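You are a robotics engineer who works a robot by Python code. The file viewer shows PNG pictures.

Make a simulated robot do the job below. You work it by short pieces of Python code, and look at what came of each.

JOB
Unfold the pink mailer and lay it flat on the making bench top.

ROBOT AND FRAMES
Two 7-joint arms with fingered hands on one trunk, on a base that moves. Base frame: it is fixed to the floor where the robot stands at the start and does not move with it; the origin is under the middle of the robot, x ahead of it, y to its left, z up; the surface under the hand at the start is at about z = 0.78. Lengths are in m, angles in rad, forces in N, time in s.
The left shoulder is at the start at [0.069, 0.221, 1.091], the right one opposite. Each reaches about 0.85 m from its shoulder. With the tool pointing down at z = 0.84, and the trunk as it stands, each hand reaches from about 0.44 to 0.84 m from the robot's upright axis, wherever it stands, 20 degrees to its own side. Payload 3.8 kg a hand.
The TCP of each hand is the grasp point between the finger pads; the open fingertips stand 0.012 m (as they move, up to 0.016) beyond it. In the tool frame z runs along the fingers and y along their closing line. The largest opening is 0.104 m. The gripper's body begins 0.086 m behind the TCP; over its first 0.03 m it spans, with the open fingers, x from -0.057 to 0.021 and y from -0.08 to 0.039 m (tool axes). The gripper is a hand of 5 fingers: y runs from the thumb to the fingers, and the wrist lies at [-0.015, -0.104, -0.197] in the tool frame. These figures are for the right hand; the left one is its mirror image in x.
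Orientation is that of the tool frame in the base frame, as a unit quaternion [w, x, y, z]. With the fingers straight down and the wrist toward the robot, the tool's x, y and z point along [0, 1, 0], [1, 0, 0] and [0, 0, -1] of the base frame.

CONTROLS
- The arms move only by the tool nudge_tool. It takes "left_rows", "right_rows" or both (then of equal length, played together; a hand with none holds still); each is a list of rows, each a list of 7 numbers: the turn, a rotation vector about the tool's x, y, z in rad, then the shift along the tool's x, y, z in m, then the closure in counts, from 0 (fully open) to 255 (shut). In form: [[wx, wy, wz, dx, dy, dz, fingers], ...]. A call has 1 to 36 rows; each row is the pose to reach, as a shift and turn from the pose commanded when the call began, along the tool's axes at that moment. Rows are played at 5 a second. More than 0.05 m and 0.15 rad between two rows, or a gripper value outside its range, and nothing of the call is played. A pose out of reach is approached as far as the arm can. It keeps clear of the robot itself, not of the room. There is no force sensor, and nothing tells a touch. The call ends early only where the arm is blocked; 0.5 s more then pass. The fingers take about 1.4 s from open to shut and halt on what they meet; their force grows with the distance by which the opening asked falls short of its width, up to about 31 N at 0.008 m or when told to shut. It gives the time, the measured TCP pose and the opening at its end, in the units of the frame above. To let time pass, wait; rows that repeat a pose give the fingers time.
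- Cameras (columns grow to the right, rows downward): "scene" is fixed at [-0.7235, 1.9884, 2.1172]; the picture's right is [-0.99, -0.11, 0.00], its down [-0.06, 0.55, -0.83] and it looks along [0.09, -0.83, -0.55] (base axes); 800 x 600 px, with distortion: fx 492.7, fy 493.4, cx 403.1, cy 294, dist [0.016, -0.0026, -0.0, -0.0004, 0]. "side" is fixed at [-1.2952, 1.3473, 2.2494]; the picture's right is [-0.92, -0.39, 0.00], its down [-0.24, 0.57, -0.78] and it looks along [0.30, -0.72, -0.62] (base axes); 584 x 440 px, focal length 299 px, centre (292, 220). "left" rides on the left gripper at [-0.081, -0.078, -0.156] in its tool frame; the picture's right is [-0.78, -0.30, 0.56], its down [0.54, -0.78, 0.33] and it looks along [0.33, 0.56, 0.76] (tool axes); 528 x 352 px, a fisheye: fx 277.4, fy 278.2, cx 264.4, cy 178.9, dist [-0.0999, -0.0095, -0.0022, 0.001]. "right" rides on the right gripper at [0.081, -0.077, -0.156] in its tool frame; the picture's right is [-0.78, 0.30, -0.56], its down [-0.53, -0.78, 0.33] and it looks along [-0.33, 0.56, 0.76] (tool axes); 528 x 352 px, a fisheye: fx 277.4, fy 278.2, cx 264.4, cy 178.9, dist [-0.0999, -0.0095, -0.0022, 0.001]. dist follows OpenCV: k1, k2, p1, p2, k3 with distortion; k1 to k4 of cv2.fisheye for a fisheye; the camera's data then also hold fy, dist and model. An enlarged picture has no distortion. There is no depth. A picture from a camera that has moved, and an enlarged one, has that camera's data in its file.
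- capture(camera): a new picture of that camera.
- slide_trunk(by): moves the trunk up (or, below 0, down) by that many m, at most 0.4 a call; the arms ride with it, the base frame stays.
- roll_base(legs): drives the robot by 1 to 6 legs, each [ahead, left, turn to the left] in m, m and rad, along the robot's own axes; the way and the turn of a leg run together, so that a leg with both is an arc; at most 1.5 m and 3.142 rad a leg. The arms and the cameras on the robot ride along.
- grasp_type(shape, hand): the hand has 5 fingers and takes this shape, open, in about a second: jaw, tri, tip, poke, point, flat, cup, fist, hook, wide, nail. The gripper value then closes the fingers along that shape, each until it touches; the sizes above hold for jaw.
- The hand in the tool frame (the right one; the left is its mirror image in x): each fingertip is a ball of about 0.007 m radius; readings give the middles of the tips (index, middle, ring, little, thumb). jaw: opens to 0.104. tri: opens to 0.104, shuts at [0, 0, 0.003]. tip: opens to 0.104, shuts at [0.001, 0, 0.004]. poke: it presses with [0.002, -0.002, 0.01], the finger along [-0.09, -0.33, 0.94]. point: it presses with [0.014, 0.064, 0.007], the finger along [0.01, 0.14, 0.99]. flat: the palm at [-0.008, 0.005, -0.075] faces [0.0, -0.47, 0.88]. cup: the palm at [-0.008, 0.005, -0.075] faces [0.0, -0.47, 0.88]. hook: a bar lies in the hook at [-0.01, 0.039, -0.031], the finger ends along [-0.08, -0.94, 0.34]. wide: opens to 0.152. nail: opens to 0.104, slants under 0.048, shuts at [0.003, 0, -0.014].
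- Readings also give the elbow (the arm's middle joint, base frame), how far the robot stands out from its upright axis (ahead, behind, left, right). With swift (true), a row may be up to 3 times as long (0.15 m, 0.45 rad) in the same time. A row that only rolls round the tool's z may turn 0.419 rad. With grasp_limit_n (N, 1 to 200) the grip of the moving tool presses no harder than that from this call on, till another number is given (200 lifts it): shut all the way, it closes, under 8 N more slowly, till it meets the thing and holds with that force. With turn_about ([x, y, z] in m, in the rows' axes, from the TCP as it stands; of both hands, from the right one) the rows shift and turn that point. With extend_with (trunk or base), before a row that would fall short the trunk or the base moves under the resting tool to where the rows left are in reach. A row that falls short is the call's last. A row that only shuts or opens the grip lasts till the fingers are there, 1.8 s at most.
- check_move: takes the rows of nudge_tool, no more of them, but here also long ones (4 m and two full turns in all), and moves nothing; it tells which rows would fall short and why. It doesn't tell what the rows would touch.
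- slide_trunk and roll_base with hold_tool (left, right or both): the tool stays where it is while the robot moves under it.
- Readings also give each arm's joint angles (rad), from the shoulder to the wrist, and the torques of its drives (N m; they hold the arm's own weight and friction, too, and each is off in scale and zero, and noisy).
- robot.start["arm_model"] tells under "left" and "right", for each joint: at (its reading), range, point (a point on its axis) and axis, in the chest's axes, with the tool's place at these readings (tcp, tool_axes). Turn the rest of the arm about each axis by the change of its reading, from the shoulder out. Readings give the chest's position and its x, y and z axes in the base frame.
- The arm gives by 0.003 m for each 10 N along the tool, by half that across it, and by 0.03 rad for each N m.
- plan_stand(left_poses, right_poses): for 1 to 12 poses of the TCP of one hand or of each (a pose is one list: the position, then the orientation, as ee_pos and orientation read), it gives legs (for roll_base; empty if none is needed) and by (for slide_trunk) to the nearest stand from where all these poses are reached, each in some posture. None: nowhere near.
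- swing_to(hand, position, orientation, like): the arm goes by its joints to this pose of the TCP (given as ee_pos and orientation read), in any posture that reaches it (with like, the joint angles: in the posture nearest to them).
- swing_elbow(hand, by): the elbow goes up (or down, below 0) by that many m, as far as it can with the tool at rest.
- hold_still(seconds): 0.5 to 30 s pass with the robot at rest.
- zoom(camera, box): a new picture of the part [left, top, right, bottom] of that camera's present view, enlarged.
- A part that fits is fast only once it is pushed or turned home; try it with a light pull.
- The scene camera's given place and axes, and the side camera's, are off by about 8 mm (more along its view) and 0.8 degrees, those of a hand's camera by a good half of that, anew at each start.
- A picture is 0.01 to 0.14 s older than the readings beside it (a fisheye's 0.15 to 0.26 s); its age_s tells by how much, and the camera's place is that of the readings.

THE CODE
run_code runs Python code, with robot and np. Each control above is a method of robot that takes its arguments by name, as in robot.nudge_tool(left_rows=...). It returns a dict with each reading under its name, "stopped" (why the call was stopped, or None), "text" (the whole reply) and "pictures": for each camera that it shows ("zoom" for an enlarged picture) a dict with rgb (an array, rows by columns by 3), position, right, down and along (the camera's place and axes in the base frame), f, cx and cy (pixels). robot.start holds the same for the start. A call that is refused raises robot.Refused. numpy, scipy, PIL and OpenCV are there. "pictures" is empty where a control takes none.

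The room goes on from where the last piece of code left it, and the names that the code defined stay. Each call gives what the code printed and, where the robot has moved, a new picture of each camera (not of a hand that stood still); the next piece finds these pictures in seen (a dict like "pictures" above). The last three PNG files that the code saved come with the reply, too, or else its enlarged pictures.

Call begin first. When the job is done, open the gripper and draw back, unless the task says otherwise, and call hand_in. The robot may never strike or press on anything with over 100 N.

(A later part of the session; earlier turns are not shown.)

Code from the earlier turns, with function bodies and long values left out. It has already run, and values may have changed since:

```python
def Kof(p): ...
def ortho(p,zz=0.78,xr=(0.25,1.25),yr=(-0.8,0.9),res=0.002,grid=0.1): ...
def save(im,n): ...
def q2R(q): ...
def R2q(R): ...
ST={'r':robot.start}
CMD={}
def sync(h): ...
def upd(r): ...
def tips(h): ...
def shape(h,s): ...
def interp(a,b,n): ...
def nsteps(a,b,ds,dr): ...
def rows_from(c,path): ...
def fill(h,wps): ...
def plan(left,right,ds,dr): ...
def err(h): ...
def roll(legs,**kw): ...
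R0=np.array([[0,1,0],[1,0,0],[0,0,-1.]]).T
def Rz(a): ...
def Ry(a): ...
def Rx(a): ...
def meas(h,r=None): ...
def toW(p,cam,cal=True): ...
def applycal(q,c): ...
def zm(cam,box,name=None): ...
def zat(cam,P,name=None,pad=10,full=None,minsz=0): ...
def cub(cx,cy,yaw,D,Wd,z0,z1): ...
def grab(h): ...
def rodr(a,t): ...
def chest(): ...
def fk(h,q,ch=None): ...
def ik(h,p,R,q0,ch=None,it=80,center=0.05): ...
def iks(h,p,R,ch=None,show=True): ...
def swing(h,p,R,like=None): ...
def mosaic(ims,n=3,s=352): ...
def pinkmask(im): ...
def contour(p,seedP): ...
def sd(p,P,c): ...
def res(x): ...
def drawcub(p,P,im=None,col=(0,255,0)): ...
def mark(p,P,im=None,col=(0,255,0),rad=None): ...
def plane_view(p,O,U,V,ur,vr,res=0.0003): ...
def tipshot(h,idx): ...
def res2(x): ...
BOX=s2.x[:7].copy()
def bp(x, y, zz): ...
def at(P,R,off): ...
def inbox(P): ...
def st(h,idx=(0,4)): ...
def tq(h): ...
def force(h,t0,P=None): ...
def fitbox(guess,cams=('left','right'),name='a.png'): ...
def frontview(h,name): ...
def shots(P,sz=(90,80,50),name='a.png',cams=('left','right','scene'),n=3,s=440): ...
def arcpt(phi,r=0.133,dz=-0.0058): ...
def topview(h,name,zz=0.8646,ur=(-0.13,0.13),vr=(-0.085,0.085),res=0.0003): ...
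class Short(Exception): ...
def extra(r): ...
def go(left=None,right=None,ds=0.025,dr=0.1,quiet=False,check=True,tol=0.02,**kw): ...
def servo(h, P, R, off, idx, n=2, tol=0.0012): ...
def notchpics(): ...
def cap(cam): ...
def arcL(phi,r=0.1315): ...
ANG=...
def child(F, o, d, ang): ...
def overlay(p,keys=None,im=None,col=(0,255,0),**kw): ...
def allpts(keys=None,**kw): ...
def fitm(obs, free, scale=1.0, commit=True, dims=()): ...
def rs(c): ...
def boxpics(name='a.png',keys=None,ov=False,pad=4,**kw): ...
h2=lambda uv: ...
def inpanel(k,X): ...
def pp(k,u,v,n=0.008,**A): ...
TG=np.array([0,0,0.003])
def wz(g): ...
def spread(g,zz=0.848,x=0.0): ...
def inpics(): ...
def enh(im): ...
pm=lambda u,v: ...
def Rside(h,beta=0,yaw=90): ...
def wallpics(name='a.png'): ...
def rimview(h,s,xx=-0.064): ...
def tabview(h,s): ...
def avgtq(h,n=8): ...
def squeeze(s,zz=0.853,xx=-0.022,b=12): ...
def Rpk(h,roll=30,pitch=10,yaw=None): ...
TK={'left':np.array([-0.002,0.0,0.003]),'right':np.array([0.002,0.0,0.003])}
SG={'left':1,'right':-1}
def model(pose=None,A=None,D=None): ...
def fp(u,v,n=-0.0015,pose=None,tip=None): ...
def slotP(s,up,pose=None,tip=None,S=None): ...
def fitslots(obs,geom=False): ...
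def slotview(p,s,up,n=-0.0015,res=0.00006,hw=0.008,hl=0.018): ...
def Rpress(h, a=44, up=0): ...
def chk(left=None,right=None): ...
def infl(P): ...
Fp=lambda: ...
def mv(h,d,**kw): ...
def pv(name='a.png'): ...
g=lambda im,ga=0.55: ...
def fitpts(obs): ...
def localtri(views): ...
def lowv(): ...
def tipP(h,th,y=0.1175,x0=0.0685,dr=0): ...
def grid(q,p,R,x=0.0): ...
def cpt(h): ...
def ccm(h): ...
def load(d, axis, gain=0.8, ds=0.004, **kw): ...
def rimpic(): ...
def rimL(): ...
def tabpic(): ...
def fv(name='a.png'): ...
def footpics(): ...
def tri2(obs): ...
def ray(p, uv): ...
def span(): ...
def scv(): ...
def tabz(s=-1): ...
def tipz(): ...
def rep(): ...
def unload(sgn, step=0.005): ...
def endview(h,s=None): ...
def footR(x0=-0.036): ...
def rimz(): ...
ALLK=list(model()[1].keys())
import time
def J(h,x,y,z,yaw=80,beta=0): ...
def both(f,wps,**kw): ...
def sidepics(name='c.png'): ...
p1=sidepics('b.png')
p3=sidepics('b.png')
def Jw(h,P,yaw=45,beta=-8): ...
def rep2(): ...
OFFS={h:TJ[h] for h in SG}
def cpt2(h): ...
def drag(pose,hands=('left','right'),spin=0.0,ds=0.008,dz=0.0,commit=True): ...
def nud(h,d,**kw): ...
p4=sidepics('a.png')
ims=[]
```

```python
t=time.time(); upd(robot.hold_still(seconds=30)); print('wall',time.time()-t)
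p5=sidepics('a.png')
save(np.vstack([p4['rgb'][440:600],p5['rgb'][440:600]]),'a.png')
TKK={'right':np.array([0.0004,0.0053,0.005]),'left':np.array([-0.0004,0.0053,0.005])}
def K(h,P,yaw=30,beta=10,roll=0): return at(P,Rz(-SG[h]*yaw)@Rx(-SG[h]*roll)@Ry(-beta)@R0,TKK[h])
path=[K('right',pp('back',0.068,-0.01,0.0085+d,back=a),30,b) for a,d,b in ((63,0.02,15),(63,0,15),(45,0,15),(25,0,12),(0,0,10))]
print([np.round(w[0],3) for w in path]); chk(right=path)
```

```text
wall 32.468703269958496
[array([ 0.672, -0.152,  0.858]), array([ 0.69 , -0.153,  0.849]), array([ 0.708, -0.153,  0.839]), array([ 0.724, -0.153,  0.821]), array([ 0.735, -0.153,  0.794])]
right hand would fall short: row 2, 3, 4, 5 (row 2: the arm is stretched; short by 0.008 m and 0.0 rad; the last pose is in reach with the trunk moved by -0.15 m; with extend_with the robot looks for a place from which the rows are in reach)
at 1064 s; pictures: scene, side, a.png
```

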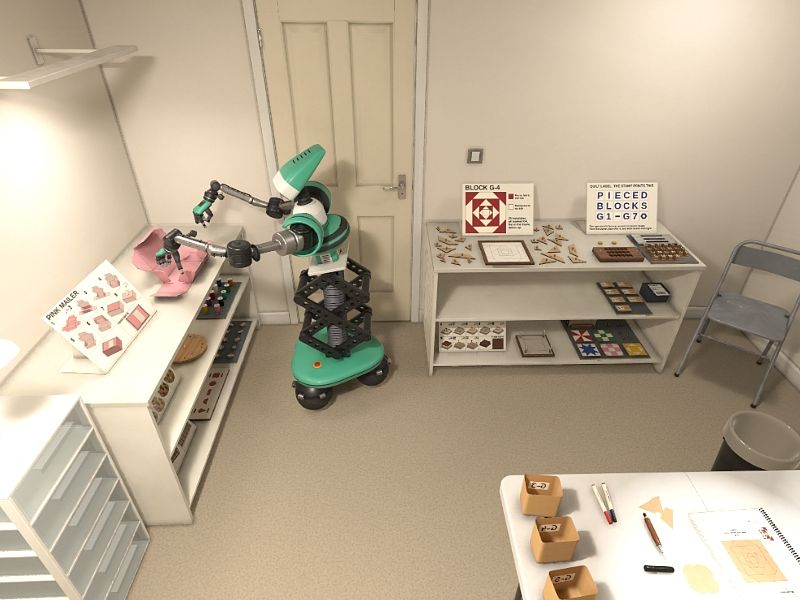

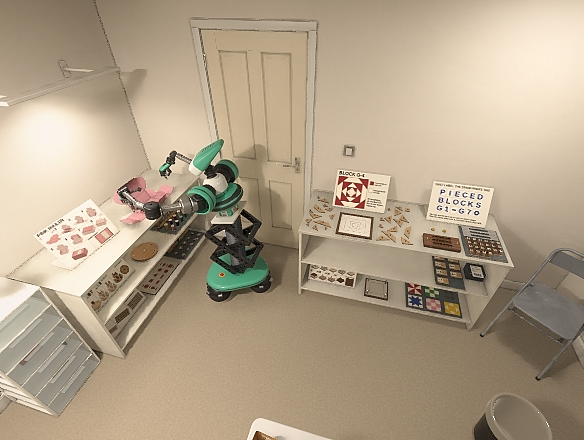

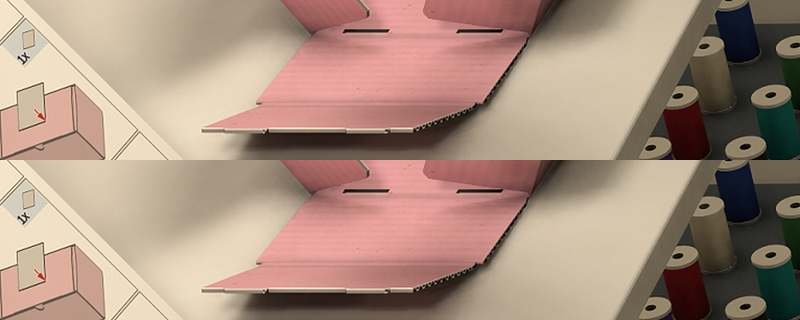

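```python
roll([[0.11,0,0]],hold_tool='both')
print(meas('left')[0],meas('right')[0])
chk(right=path)
go(left=[J('left',0.0,0.168,0.90,45,-8),J('left',0.0,0.168,0.81,45,-8)],right=[K('right',bp(0.0,-0.06,0.93),30,15),K('right',bp(0.04,-0.012,0.88),30,15)],ds=0.02)
go(left=[J('left',0.0,0.168,0.797,45,-8)],right=[path[0]],ds=0.01); T0={h:tq(h) for h in SG}
go(left=[J('left',0.0,0.168,0.7855,45,-8)],ds=0.004); rep2()
p=boxpics('a.png')
```

```text
None [0.0064, -0.1337, 0.137]
[0.5426 0.0804 0.938 ] [ 0.5376 -0.3583  0.9359]
every row is in reach
left p [0.557  0.0651 0.8211] err [-0.9  1.6 -1.1] [-0.  -0.1  0. ] w 0.1037
right p [ 0.6378 -0.152   0.8847] err [-1.4  2.   1.2] [-0.   0.   0.2] w 0.0001
left p [0.5585 0.0631 0.8077] err [ 0.6 -0.4 -1.5] [-0.  -0.1  0. ] w 0.1037
right p [ 0.6705 -0.1511  0.8575] err [-1.3  1.2 -0.7] [-0.   0.   0.2] w 0.0001
left p [0.5586 0.0624 0.8009] err [ 0.7 -1.1  3.2] [-0.4 -0.7  0.3] w 0.1031
left tip [0.6065 0.0303 0.7905] err [ 0.7 -1.1  3.2] F [-0.7  0.7  5.5]
right tip [ 0.6615 -0.1684  0.902 ] err [-1.   0.5 -0.5] F [-0.7 -0.6  0.7]
at 1073 s; pictures: scene, right, left, side, a.png
```

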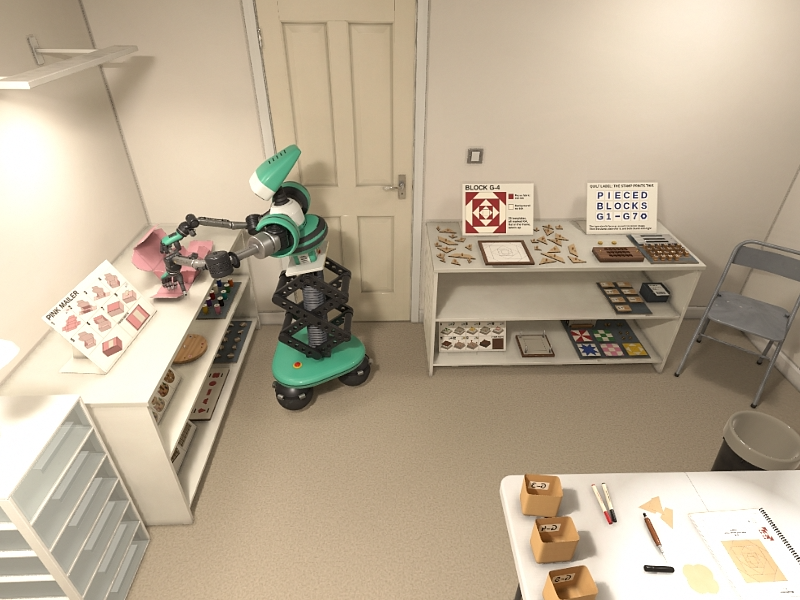

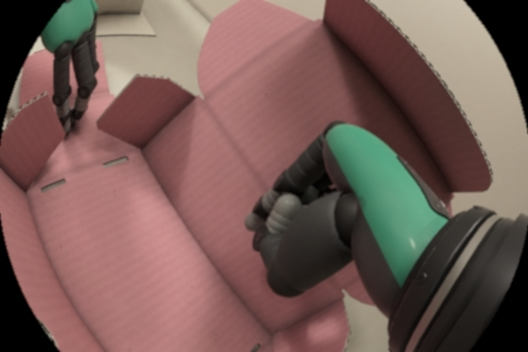

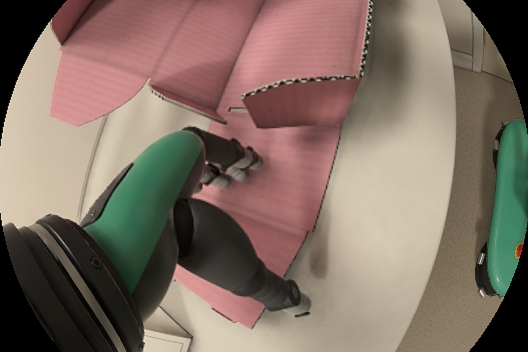

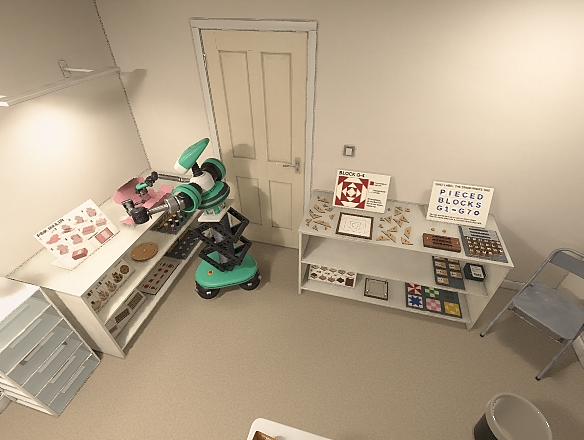

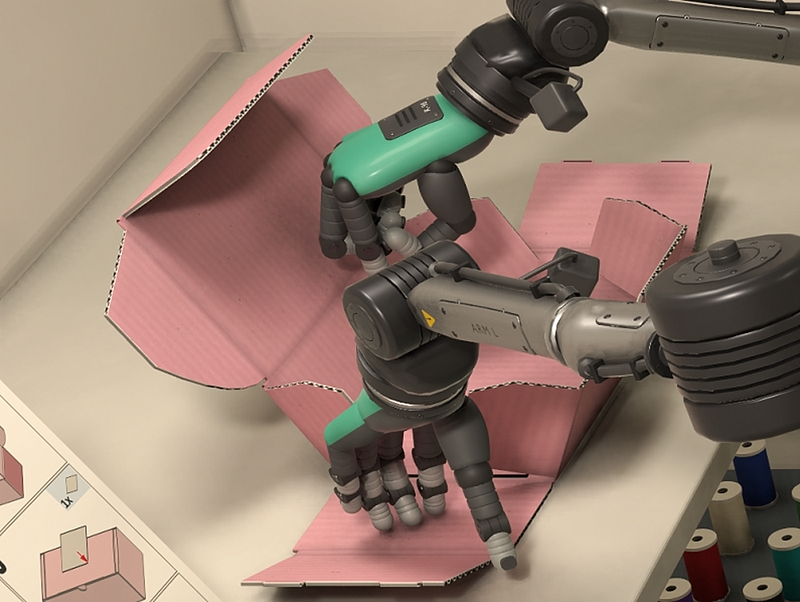

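```python
path=[K('right',pp('back',0.068,-0.01,0.0095,back=a),30,b) for a,b in ((63,15),(52,15),(40,15),(28,13),(16,12))]
go(right=path,ds=0.008)
p=zm('scene',[105,215,222,303],'a.png')
go(right=[K('right',pp('back',0.068,-0.01,0.0095,back=a),30,10) for a in (8,0)],ds=0.005)
print(tips('right')[0]); 
cap('scene'); p=zm('scene',[105,215,222,303],'b.png')
```

```text
right p [ 0.7277 -0.1504  0.8137] err [-1.5  2.4  0.8] [ 0. -0.  0.] w 0.0001
right p [ 0.7342 -0.1513  0.7954] err [-0.3  1.5  0.7] [ 0.2  0.2 -0. ] w 0.0001
[ 0.7314 -0.1497  0.793 ]
at 1079 s; pictures: scene, right, side, a.png, b.png
```

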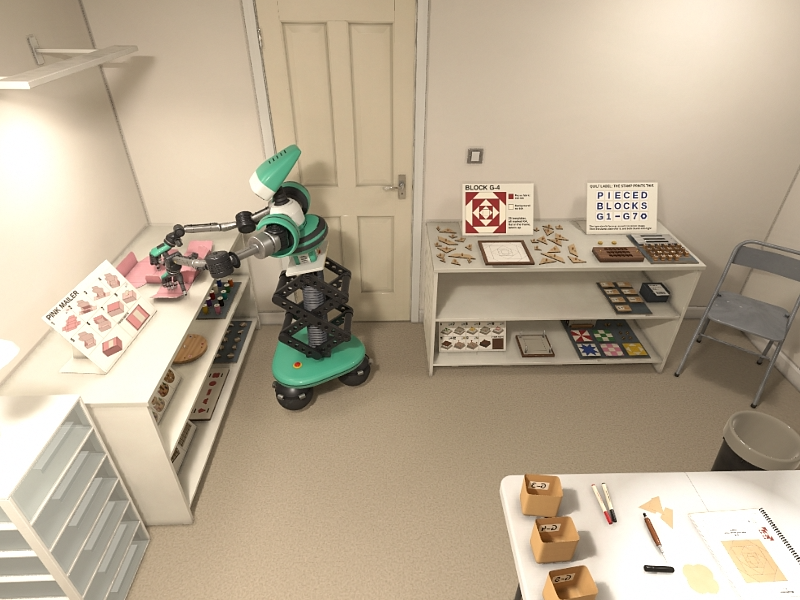

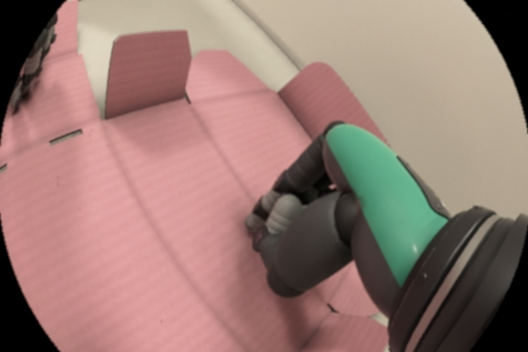

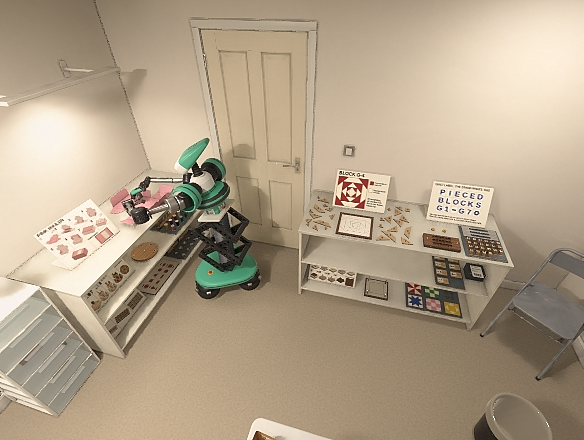

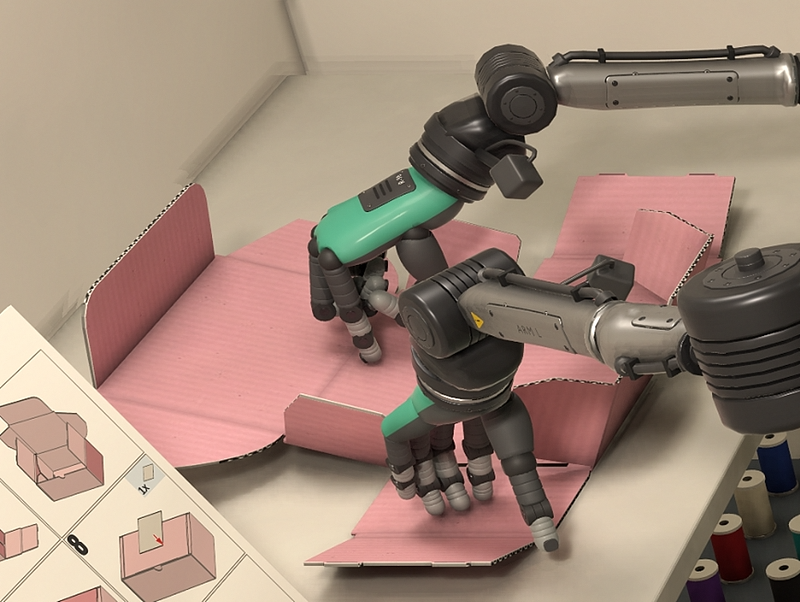

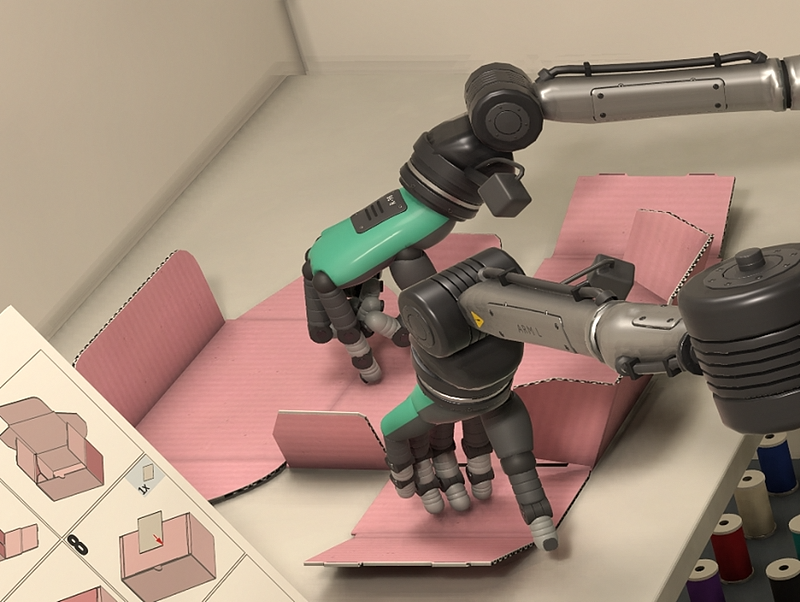

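```python
nud('right',[0,0,-0.004]); print(tips('right')[0],err('right')[0])
qa=zm('scene',[105,215,222,303])
go(right=[K('right',bp(0.135,-0.01,0.83),30,10),K('right',bp(0.10,-0.02,0.89),30,10)],ds=0.008)
cap('scene'); qb=zm('scene',[105,215,222,303])
save(qa['rgb'],'a.png'); save(qb['rgb'],'b.png')
```

```text
[ 0.7364 -0.1462  0.7884] [-0.2159  2.1606  1.9963]
right p [ 0.6992 -0.1612  0.8958] err [-0.3  1.3  1.8] [ 0.2  0.1 -0. ] w 0.0001
at 1083 s; pictures: scene, right, side, a.png, b.png
```

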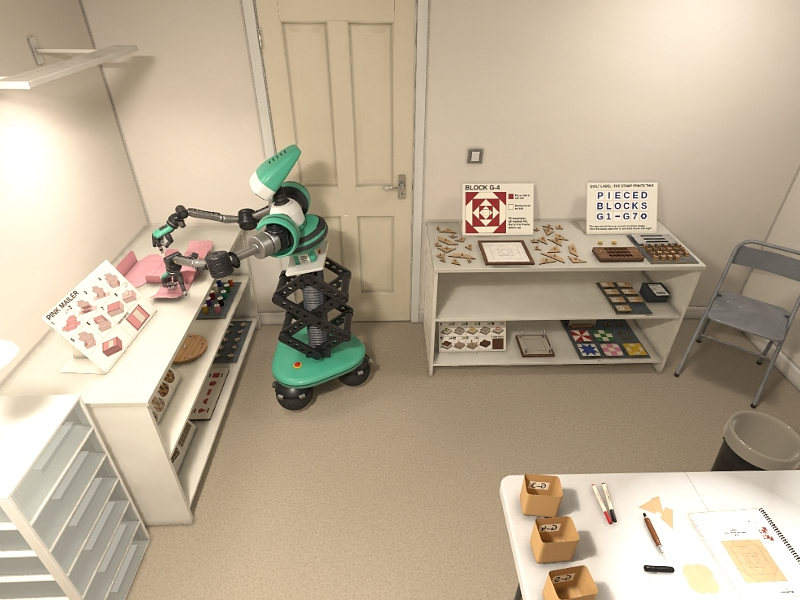

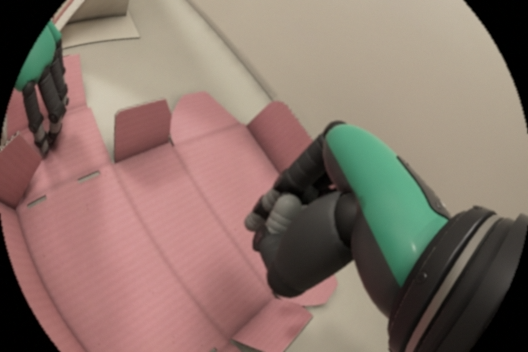

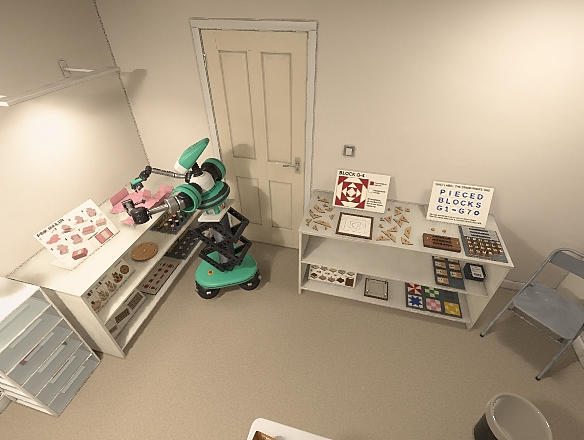

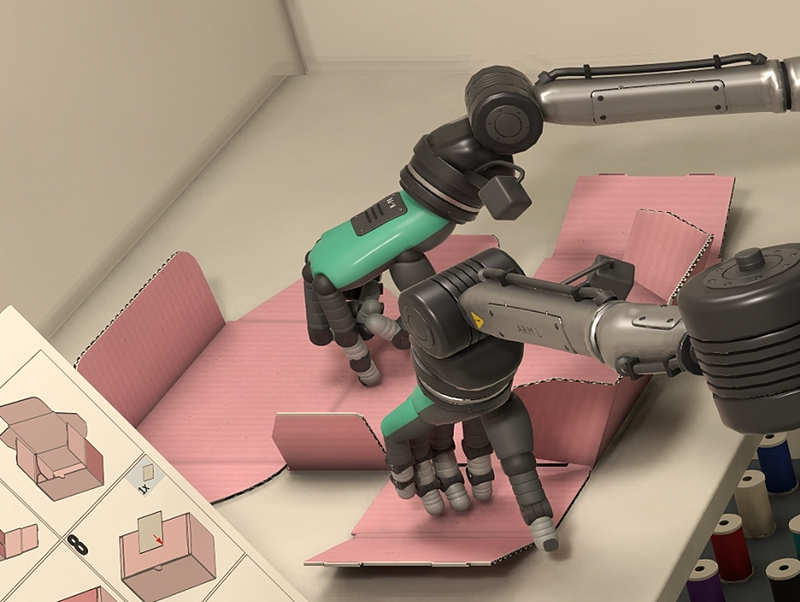

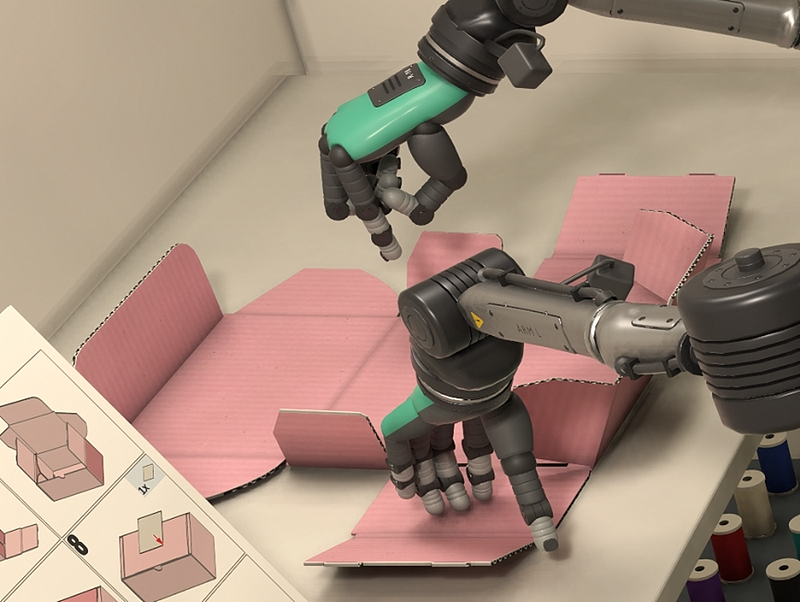

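```python
ANG.update(back=2,lid=-1.5,dustL=-2,dustR=-2,rimL=2,rimR=2,innL=18,innR=20,sideL=1,sideR=2)
go(right=[K('right',bp(-0.05,-0.05,0.96),15,15)],ds=0.02)
shape('right','jaw'); shape('right','tri')
def G(h,d=0.0,u=0.056,v=0.0,flip=False,panel='front'):
    Rf,o=model()[0][panel]; z=-Rf[:,0]; y=Rf[:,2]*(-1 if flip else 1); R=np.c_[np.cross(y,z),y,z]
    return at(Rf@np.array([u+d,v,0])+o,R,TG)
print(G('right')); 
for k,v in robot.start['arm_model']['right'].items():
    print(k, v if k!='joints' else [j['range'] for j in v])
go(right=[G('right',0.075)+(130,)],ds=0.02)
q=zat('right',allpts(['front','floor']),pad=5); save(overlay(q,['front','floor','efL','efR','sideL','sideR','back']),'a.png')
p=boxpics('b.png',keys=ALLK,ov=True)
```

```text
right p [ 0.5478 -0.1888  0.9624] err [-0.4  0.8 -1.1] [-0.1 -0.3  0.1] w 0.0001
(array([ 0.5101, -0.1372,  0.8333]), array([[ 0.0094,  0.8838,  0.4678],
       [ 1.    , -0.0083, -0.0044],
       [ 0.    ,  0.4678, -0.8838]]))
at [1.75999, 0.67474, -0.96133, 2.02231, -1.97833, 1.90869, -2.02266]
range [[-1.15192, 2.96706], [-0.40143, 2.56563], [-2.56563, 2.56563], [0.03491, 2.51327], [-2.86234, 2.86234], [-2.00713, 2.00713], [-3.00197, 3.00197]]
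point [[0.0396, -0.1521, 0.0002], [0.0396, -0.2211, 0.0002], [0.1068, -0.2759, 0.0131], [0.2753, -0.3846, 0.0626], [0.303, -0.3039, 0.1305], [0.3077, -0.1146, 0.2484], [0.3491, -0.1146, 0.2122]]
axis [[0.0, -1.0, 0.0], [0.1884, 0.0, -0.9821], [0.7669, -0.6246, 0.1471], [-0.5056, -0.447, 0.7379], [0.0209, 0.8487, 0.5285], [-0.5914, 0.4367, -0.6779], [0.7535, 0.0001, -0.6574]]
slides [False, False, False, False, False, False, False]
tcp [0.4505, -0.0996, 0.0769]
tool_axes [[-0.0001, 1.0, 0.0001], [0.9785, 0.0001, 0.2062], [0.2062, 0.0001, -0.9785]]
right p [ 0.4728 -0.1357  0.8981] err [-2.2  1.2 -1.5] [ 0.1 -0.4 -0.1] w 0.0514
at 1089 s; pictures: scene, right, side, a.png, b.png
```

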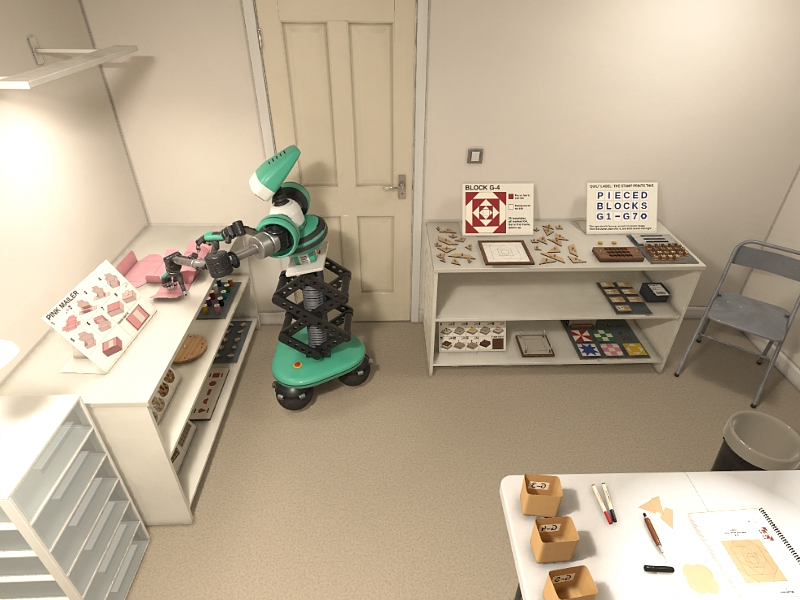

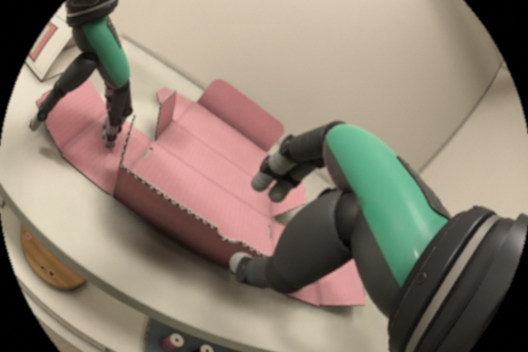

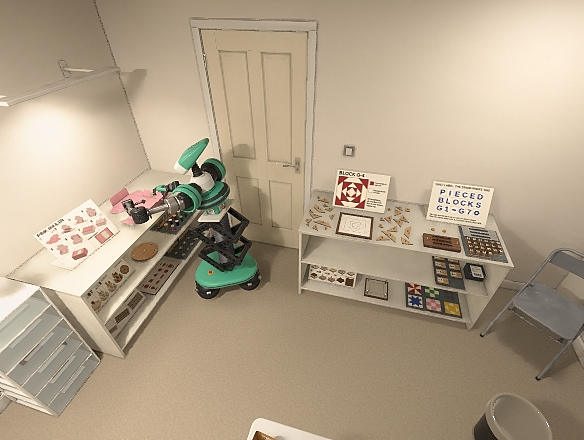

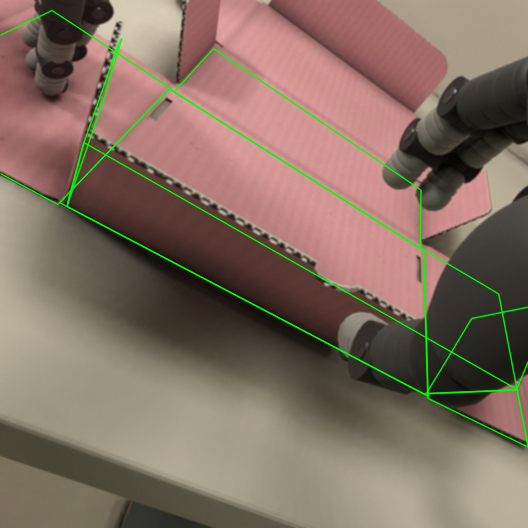

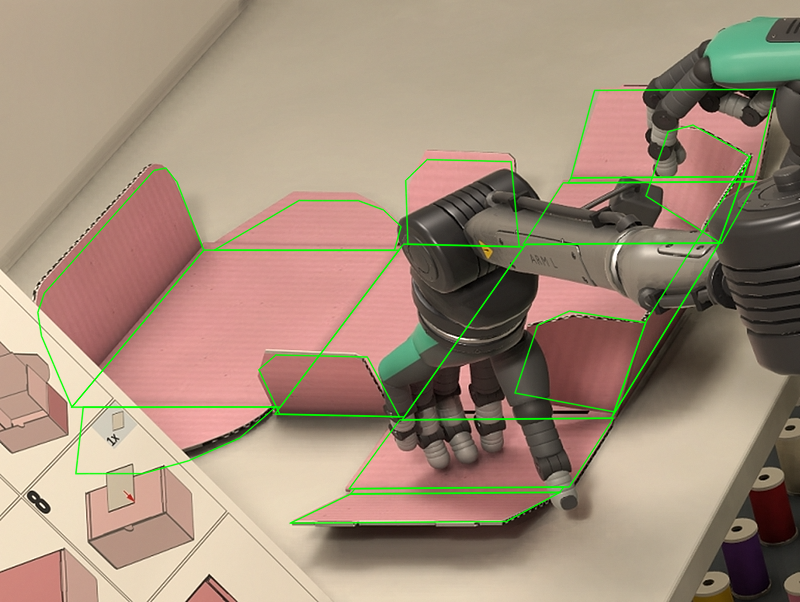

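```python
fitm([(q,'front',1,(92,135)),(p,'front',1,(645,319)),(p,'front',2,(752,155))],['front'])
go(right=[G('right',0.04)+(130,),G('right',0.0,0.054)+(130,)],ds=0.012)
def pinch(h,N=20):
    c=CMD[h]; go(**{h:[(None,None,215)]},quiet=True,check=False,grasp_limit_n=N); go(**{h:[(None,None,255)]},quiet=True,check=False)
    print(h,'width',ST['r'][h+'_width'],np.array(ST['r'][h+'_fingertips']).round(4).tolist())
pinch('right')
OFFS['right']=TG
def dragpath(h,pose,p0=None):
    p0=np.array(BOX[:3],float) if p0 is None else np.array(p0,float); p1=np.array(pose,float)
    loc=Rz(-p0[2])@(CMD[h][0]-[p0[0],p0[1],0]); n=max(1,int(np.ceil(abs(p1[2]-p0[2])/5))); W=[]
    for i in range(1,n+1):
        qq=p0+(p1-p0)*i/n; W.append((Rz(qq[2])@loc+[qq[0],qq[1],0],Rz(qq[2]-p0[2])@CMD[h][1]))
    return W
chk(right=dragpath('right',[0.64,-0.19,90])); print(ST['r']['right_joint angles'],ST['r']['right_elbow'])
shots([G('right')[0]],sz=(150,120,50))
```

```text
pose [ 0.6047 -0.1381 -0.54  ] {'front': np.float64(64.0)} {} res [4.4 3.5 5.9]
right p [ 0.5122 -0.1358  0.8336] err [-0.5  1.5  1.2] [-0.  -0.2 -0. ] w 0.0492
right width 0.0001 [[0.0095, 0.0067, 0.0045], [-0.0088, 0.0064, 0.0029], [-0.0245, -0.0071, -0.0573], [-0.0364, -0.0082, -0.0629], [0.0003, -0.0064, 0.0033]]
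every row is in reach
[0.764, 0.37, -1.038, 2.08, -0.304, -1.504, 1.08] [0.2754, -0.4032, 0.8612]
at 1095 s; pictures: scene, right, side, a.png
```

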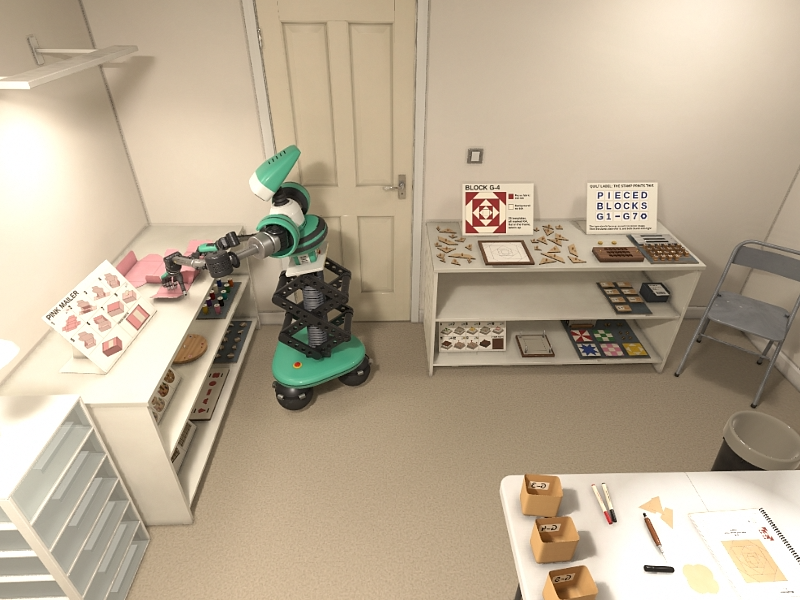

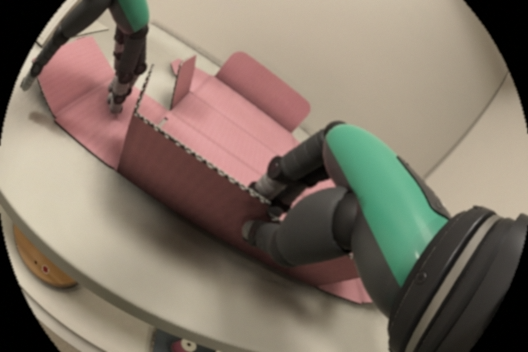

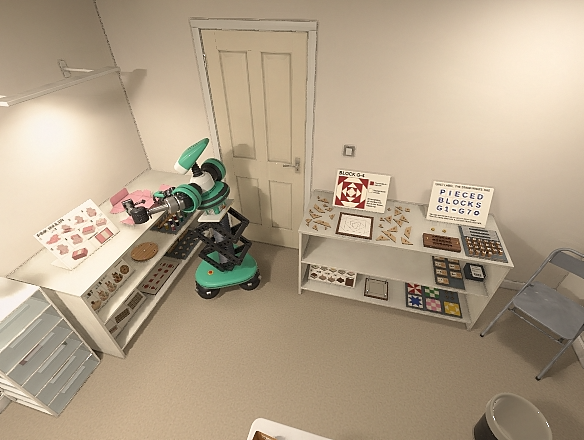

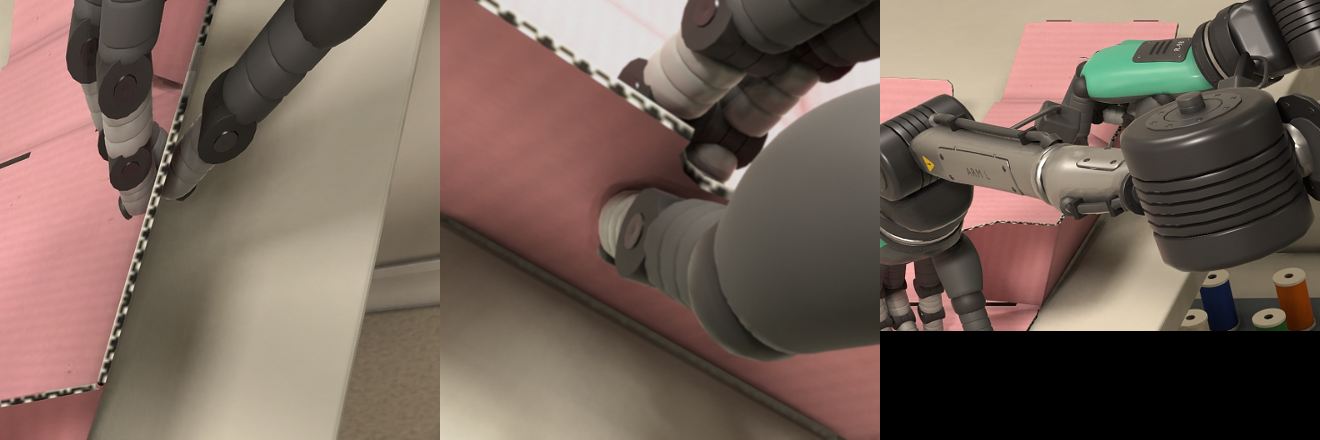

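```python
go(left=[(CMD['left'][0]+[0,0.003,0.02],None),(CMD['left'][0]+[-0.01,0.02,0.10],None),([0.46,0.10,0.97],Rz(-40)@R0)],ds=0.02)
shape('left','poke')
r=upd(robot.swing_elbow(hand='right',by=0.12)); print(r['stopped'],r['right_elbow'],err('right'))
drag([0.615,-0.19,40],hands=('right',),spin=1.0,ds=0.012); print(err('right'),ST['r']['right_elbow'])
p=boxpics('b.png',keys=ALLK,ov=True)
```

```text
left p [0.459  0.1    0.9685] err [-1.   0.  -1.5] [ 0.2 -0.2  0.2] w 0.1043
None [0.361, -0.4312, 0.9758] (array([-0.1423,  2.525 , -0.611 ]), array([ 0.0691, -0.2584, -0.0153]))
(array([-0.8742,  2.3422, -0.511 ]), array([-0.0895,  0.3574, -0.0344])) [0.2847, -0.575, 1.063]
at 1106 s; pictures: scene, right, left, side, b.png
```

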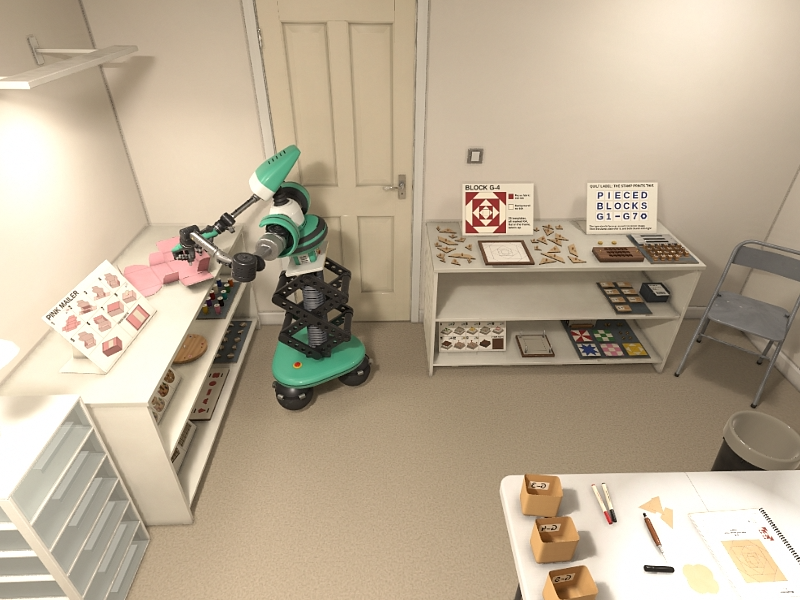

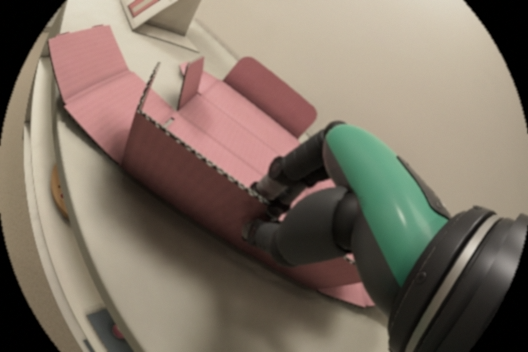

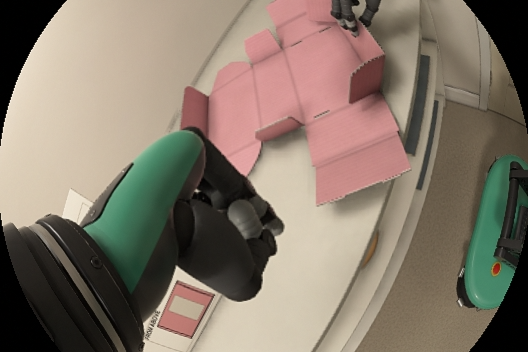

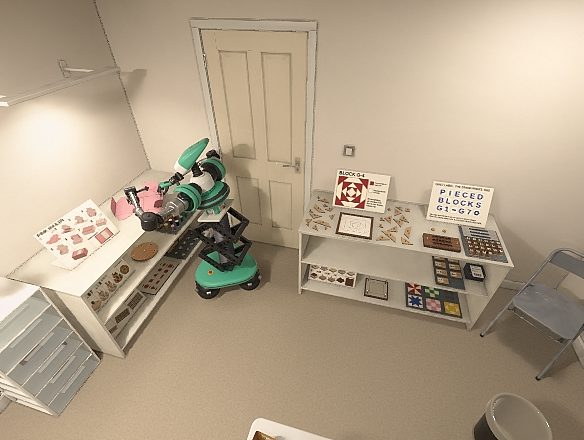

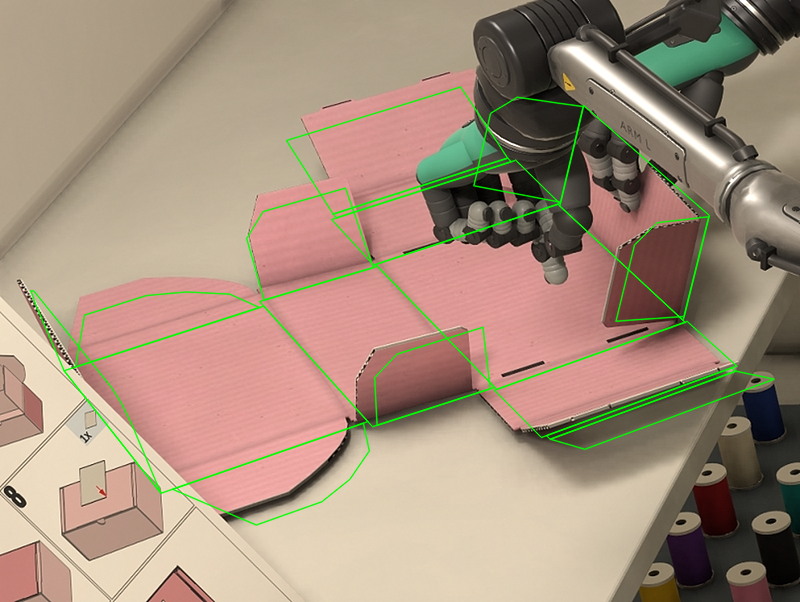

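```python
obs=[(p,'sideL',0,(478,388)),(p,'sideL',1,(520,431)),(p,'sideL',2,(735,363)),(p,'back',1,(258,293)),(p,'floor',1,(372,260)),(p,'front',1,(698,217)),(p,'innR',2,(302,118)),(p,'innL',2,(750,356))]
fitm(obs,['pose','front','innL','innR'])
save(overlay(p),'a.png')
print(ST['r']['right_fingertips'],ST['r']['right_joint angles'],ST['r']['stands out'])
chk(right=dragpath('right',[0.64,-0.19,90]))
```

```text
pose [ 0.62   -0.1951 38.0747] {'front': np.float64(65.3), 'innL': np.float64(30.5), 'innR': np.float64(33.1)} {} res [ 4.7  6.4 12.1  0.1  3.9  2.3 10.1  2.9]
[[0.0088, 0.0059, 0.0041], [-0.0083, 0.0056, 0.0031], [-0.0244, -0.0041, -0.0646], [-0.0371, -0.0061, -0.0715], [0.0012, -0.0058, 0.0032]] [1.637, 1.133, -1.784, 2.025, 0.569, -0.29, 0.878] [0.59, 0.351, 0.572, 0.543]
every row is in reach
at 1106 s; pictures: scene, side, a.png
```

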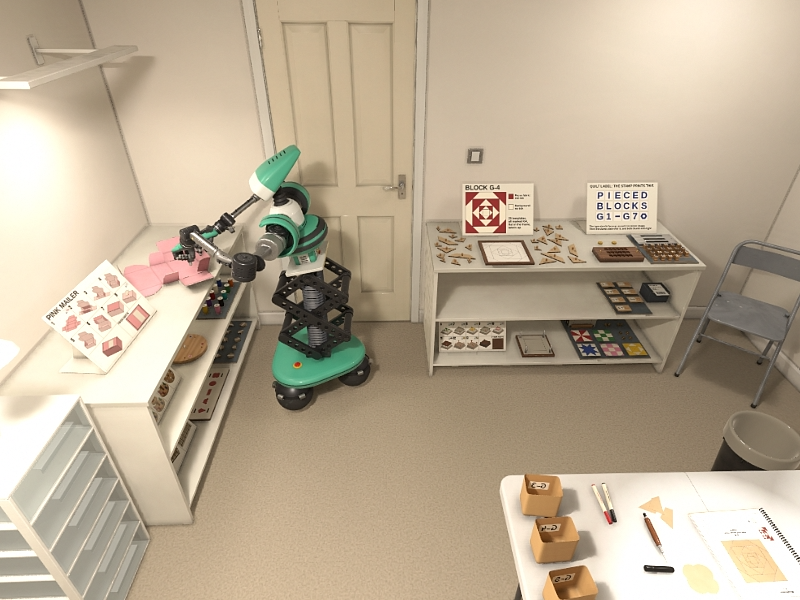

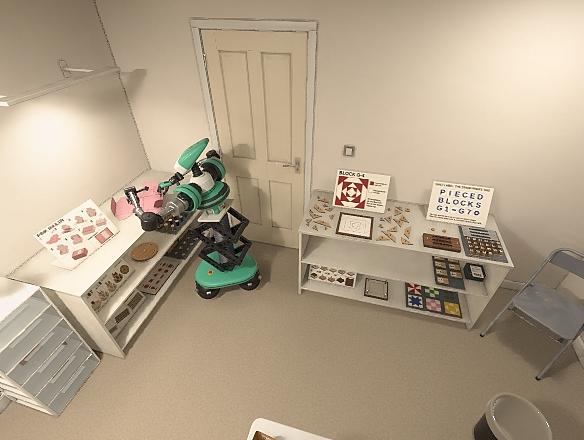

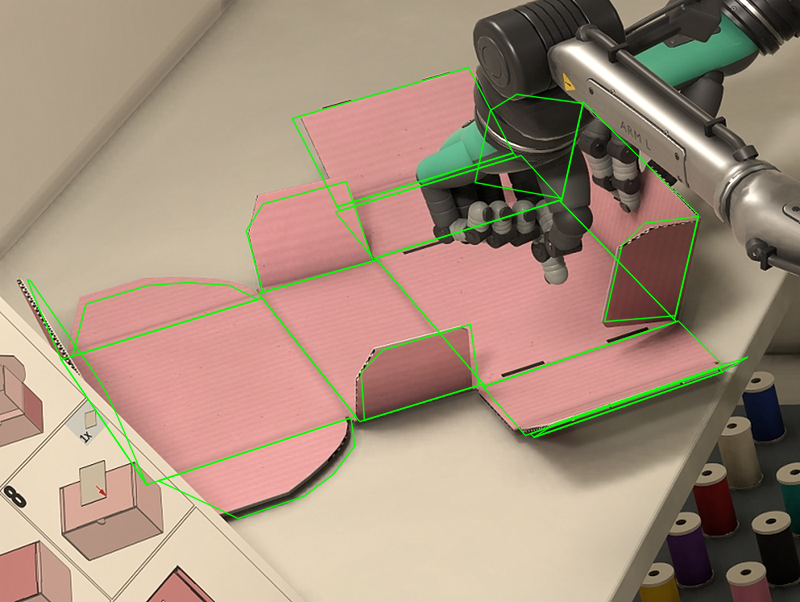

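```python
c=[CMD['right'][0].copy(),CMD['right'][1].copy()]
roll([[0,0.06,0]],hold_tool='both'); print(CMD['right'][0]-c[0],ST['r']['stands out'],ST['r']['right_elbow'])
CMD['right'][0][2]=c[0][2]
drag([0.635,-0.19,65],hands=('right',),spin=1.0,ds=0.012); print(err('right'),ST['r']['right_elbow'],ST['r']['stands out'])
drag([0.645,-0.19,91],hands=('right',),spin=1.0,ds=0.012); print(err('right'),ST['r']['right_elbow'],ST['r']['stands out'])
p=boxpics('b.png',keys=ALLK,ov=True)
```

```text
None [-0.0023, -0.0778, 0.136]
[ 0.0003  0.0019 -0.0011] [0.59, 0.351, 0.559, 0.561] [0.2529, -0.5318, 1.0914]
(array([-0.3008,  0.6006,  0.489 ]), array([0.1489, 0.0727, 0.1109])) [0.3224, -0.4662, 1.1315] [0.655, 0.351, 0.559, 0.505]
Traceback (most recent call last):
  File "code183", line 5, in <module>
    drag([0.645,-0.19,91],hands=('right',),spin=1.0,ds=0.012); print(err('right'),ST['r']['right_elbow'],ST['r']['stands out'])
    ~~~~^^^^^^^^^^^^^^^^^^^^^^^^^^^^^^^^^^^^^^^^^^^^^^^^^^^^^
  File "code171", line 10, in drag
    go(**W,ds=ds,quiet=True)
    ~~^^^^^^^^^^^^^^^^^^^^^^
  File "code31", line 10, in go
    if 'fall short' in t: raise Short(t[:500])
                          ^^^^^^^^^^^^^^^^^^^^
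Short: right hand would fall short: row 8, 9 (row 8: the arm is stretched; short by 0.004 m and 0.017 rad; the last pose is in reach with the trunk moved by -0.15 m; with extend_with the robot looks for a place from which the rows are in reach)
right fingertips at the last pose, as now bent (base frame): [[0.663, -0.187, 0.832], [0.68, -0.186, 0.832], [0.704, -0.219, 0.889], [0.716, -0.222, 0.894], [0.673, -0.197, 0.827]]
at 1111 s; pictures: scene, right, side
```

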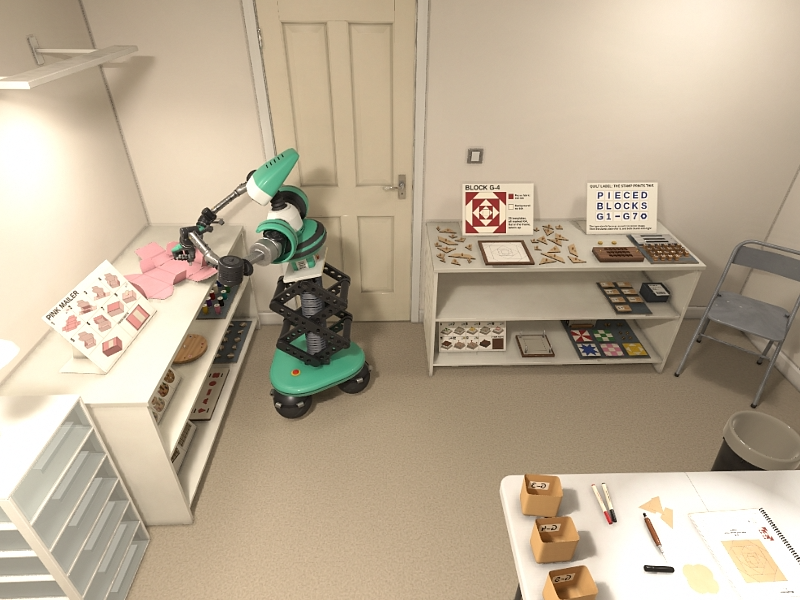

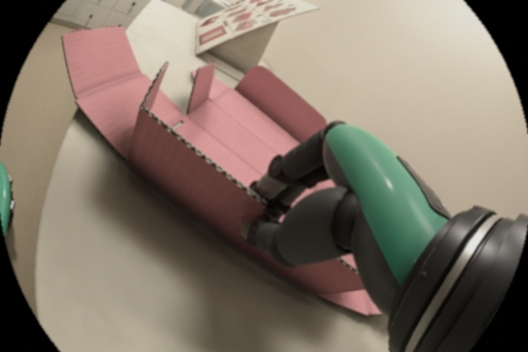

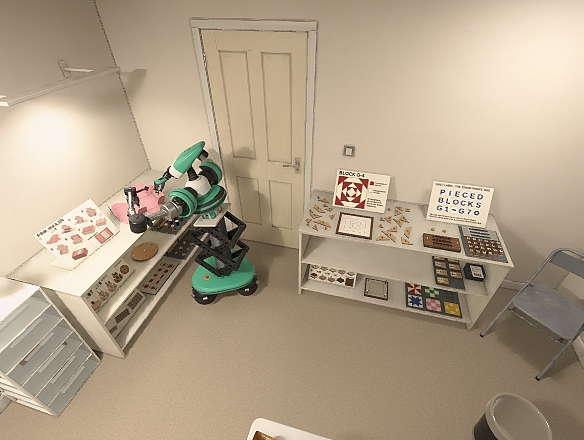

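```python
def trunk(by,hold='both'):
    c={h:[CMD[h][0].copy(),CMD[h][1].copy()] for h in SG}
    r=upd(robot.slide_trunk(by=by,**({'hold_tool':hold} if hold else {}))); sync('left'); sync('right'); print(r['stopped'],r['chest position'],[np.round(CMD[h][0]-c[h][0],4) for h in SG],r['stands out'])
trunk(-0.07)
chk(right=dragpath('right',[0.648,-0.19,92]))
for yaw,beta in ((30,0),(45,-10),(60,0)):
    chk(left=[K('left',[0.41,-0.17,0.87],yaw,beta),K('left',[0.385,-0.17,0.76],yaw,beta)])
```

```text
None [0.0575, -0.0685, 1.0237] [array([0.0005, 0.0008, 0.0014]), array([ 0.0003, -0.0012,  0.0011])] [0.655, 0.351, 0.56, 0.529]
every row is in reach
every row is in reach
every row is in reach
every row is in reach
at 1113 s; pictures: scene, side
```

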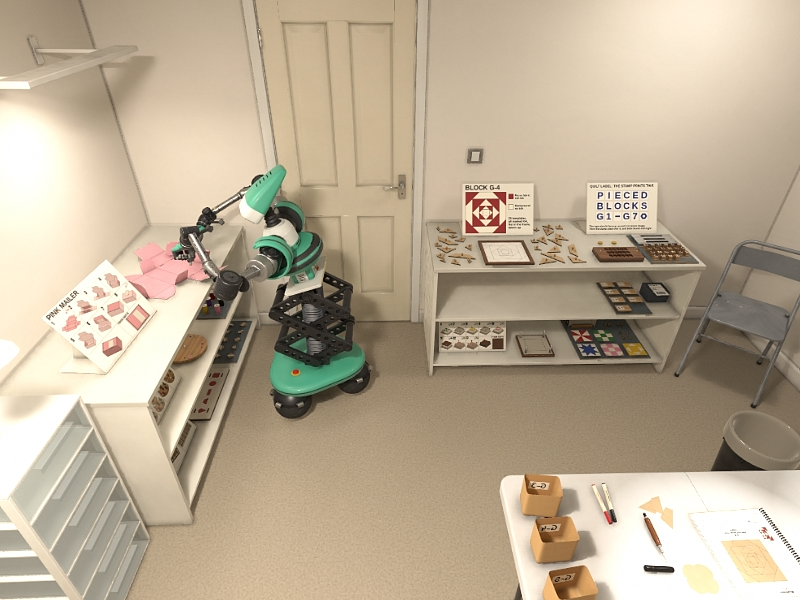

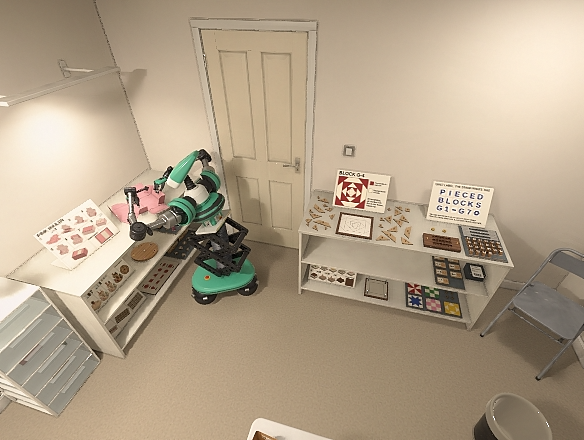

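```python
nud('right',[0,0,-0.0008])
drag([0.643,-0.19,91.5],hands=('right',),spin=1.0,ds=0.012); print(err('right'),ST['r']['right_elbow'],ST['r']['stands out'])
go(left=[K('left',[0.44,-0.02,0.95],55,0),K('left',[0.43,-0.10,0.87],60,0)],ds=0.02)
print(ST['r']['left_elbow'],ST['r']['left_joint angles'])
p=boxpics('b.png',keys=ALLK,ov=True)
q=zat('left',allpts(['sideL','innL']),pad=10); save(overlay(q,['sideL','innL','floor','front']),'a.png')
```

```text
(array([-0.6273,  1.287 , -1.1   ]), array([ 0.1022,  0.0232, -0.0814])) [0.3984, -0.3876, 1.0273] [0.723, 0.351, 0.559, 0.437]
left p [ 0.4267 -0.0955  0.8725] err [-1.  -0.3 -2.5] [ 0.  0. -0.] w 0.0
[0.2665, 0.3603, 1.0566] [2.066, 0.749, -1.566, 2.183, 1.482, -1.007, 0.464]
at 1119 s; pictures: scene, right, left, side, b.png, a.png
```

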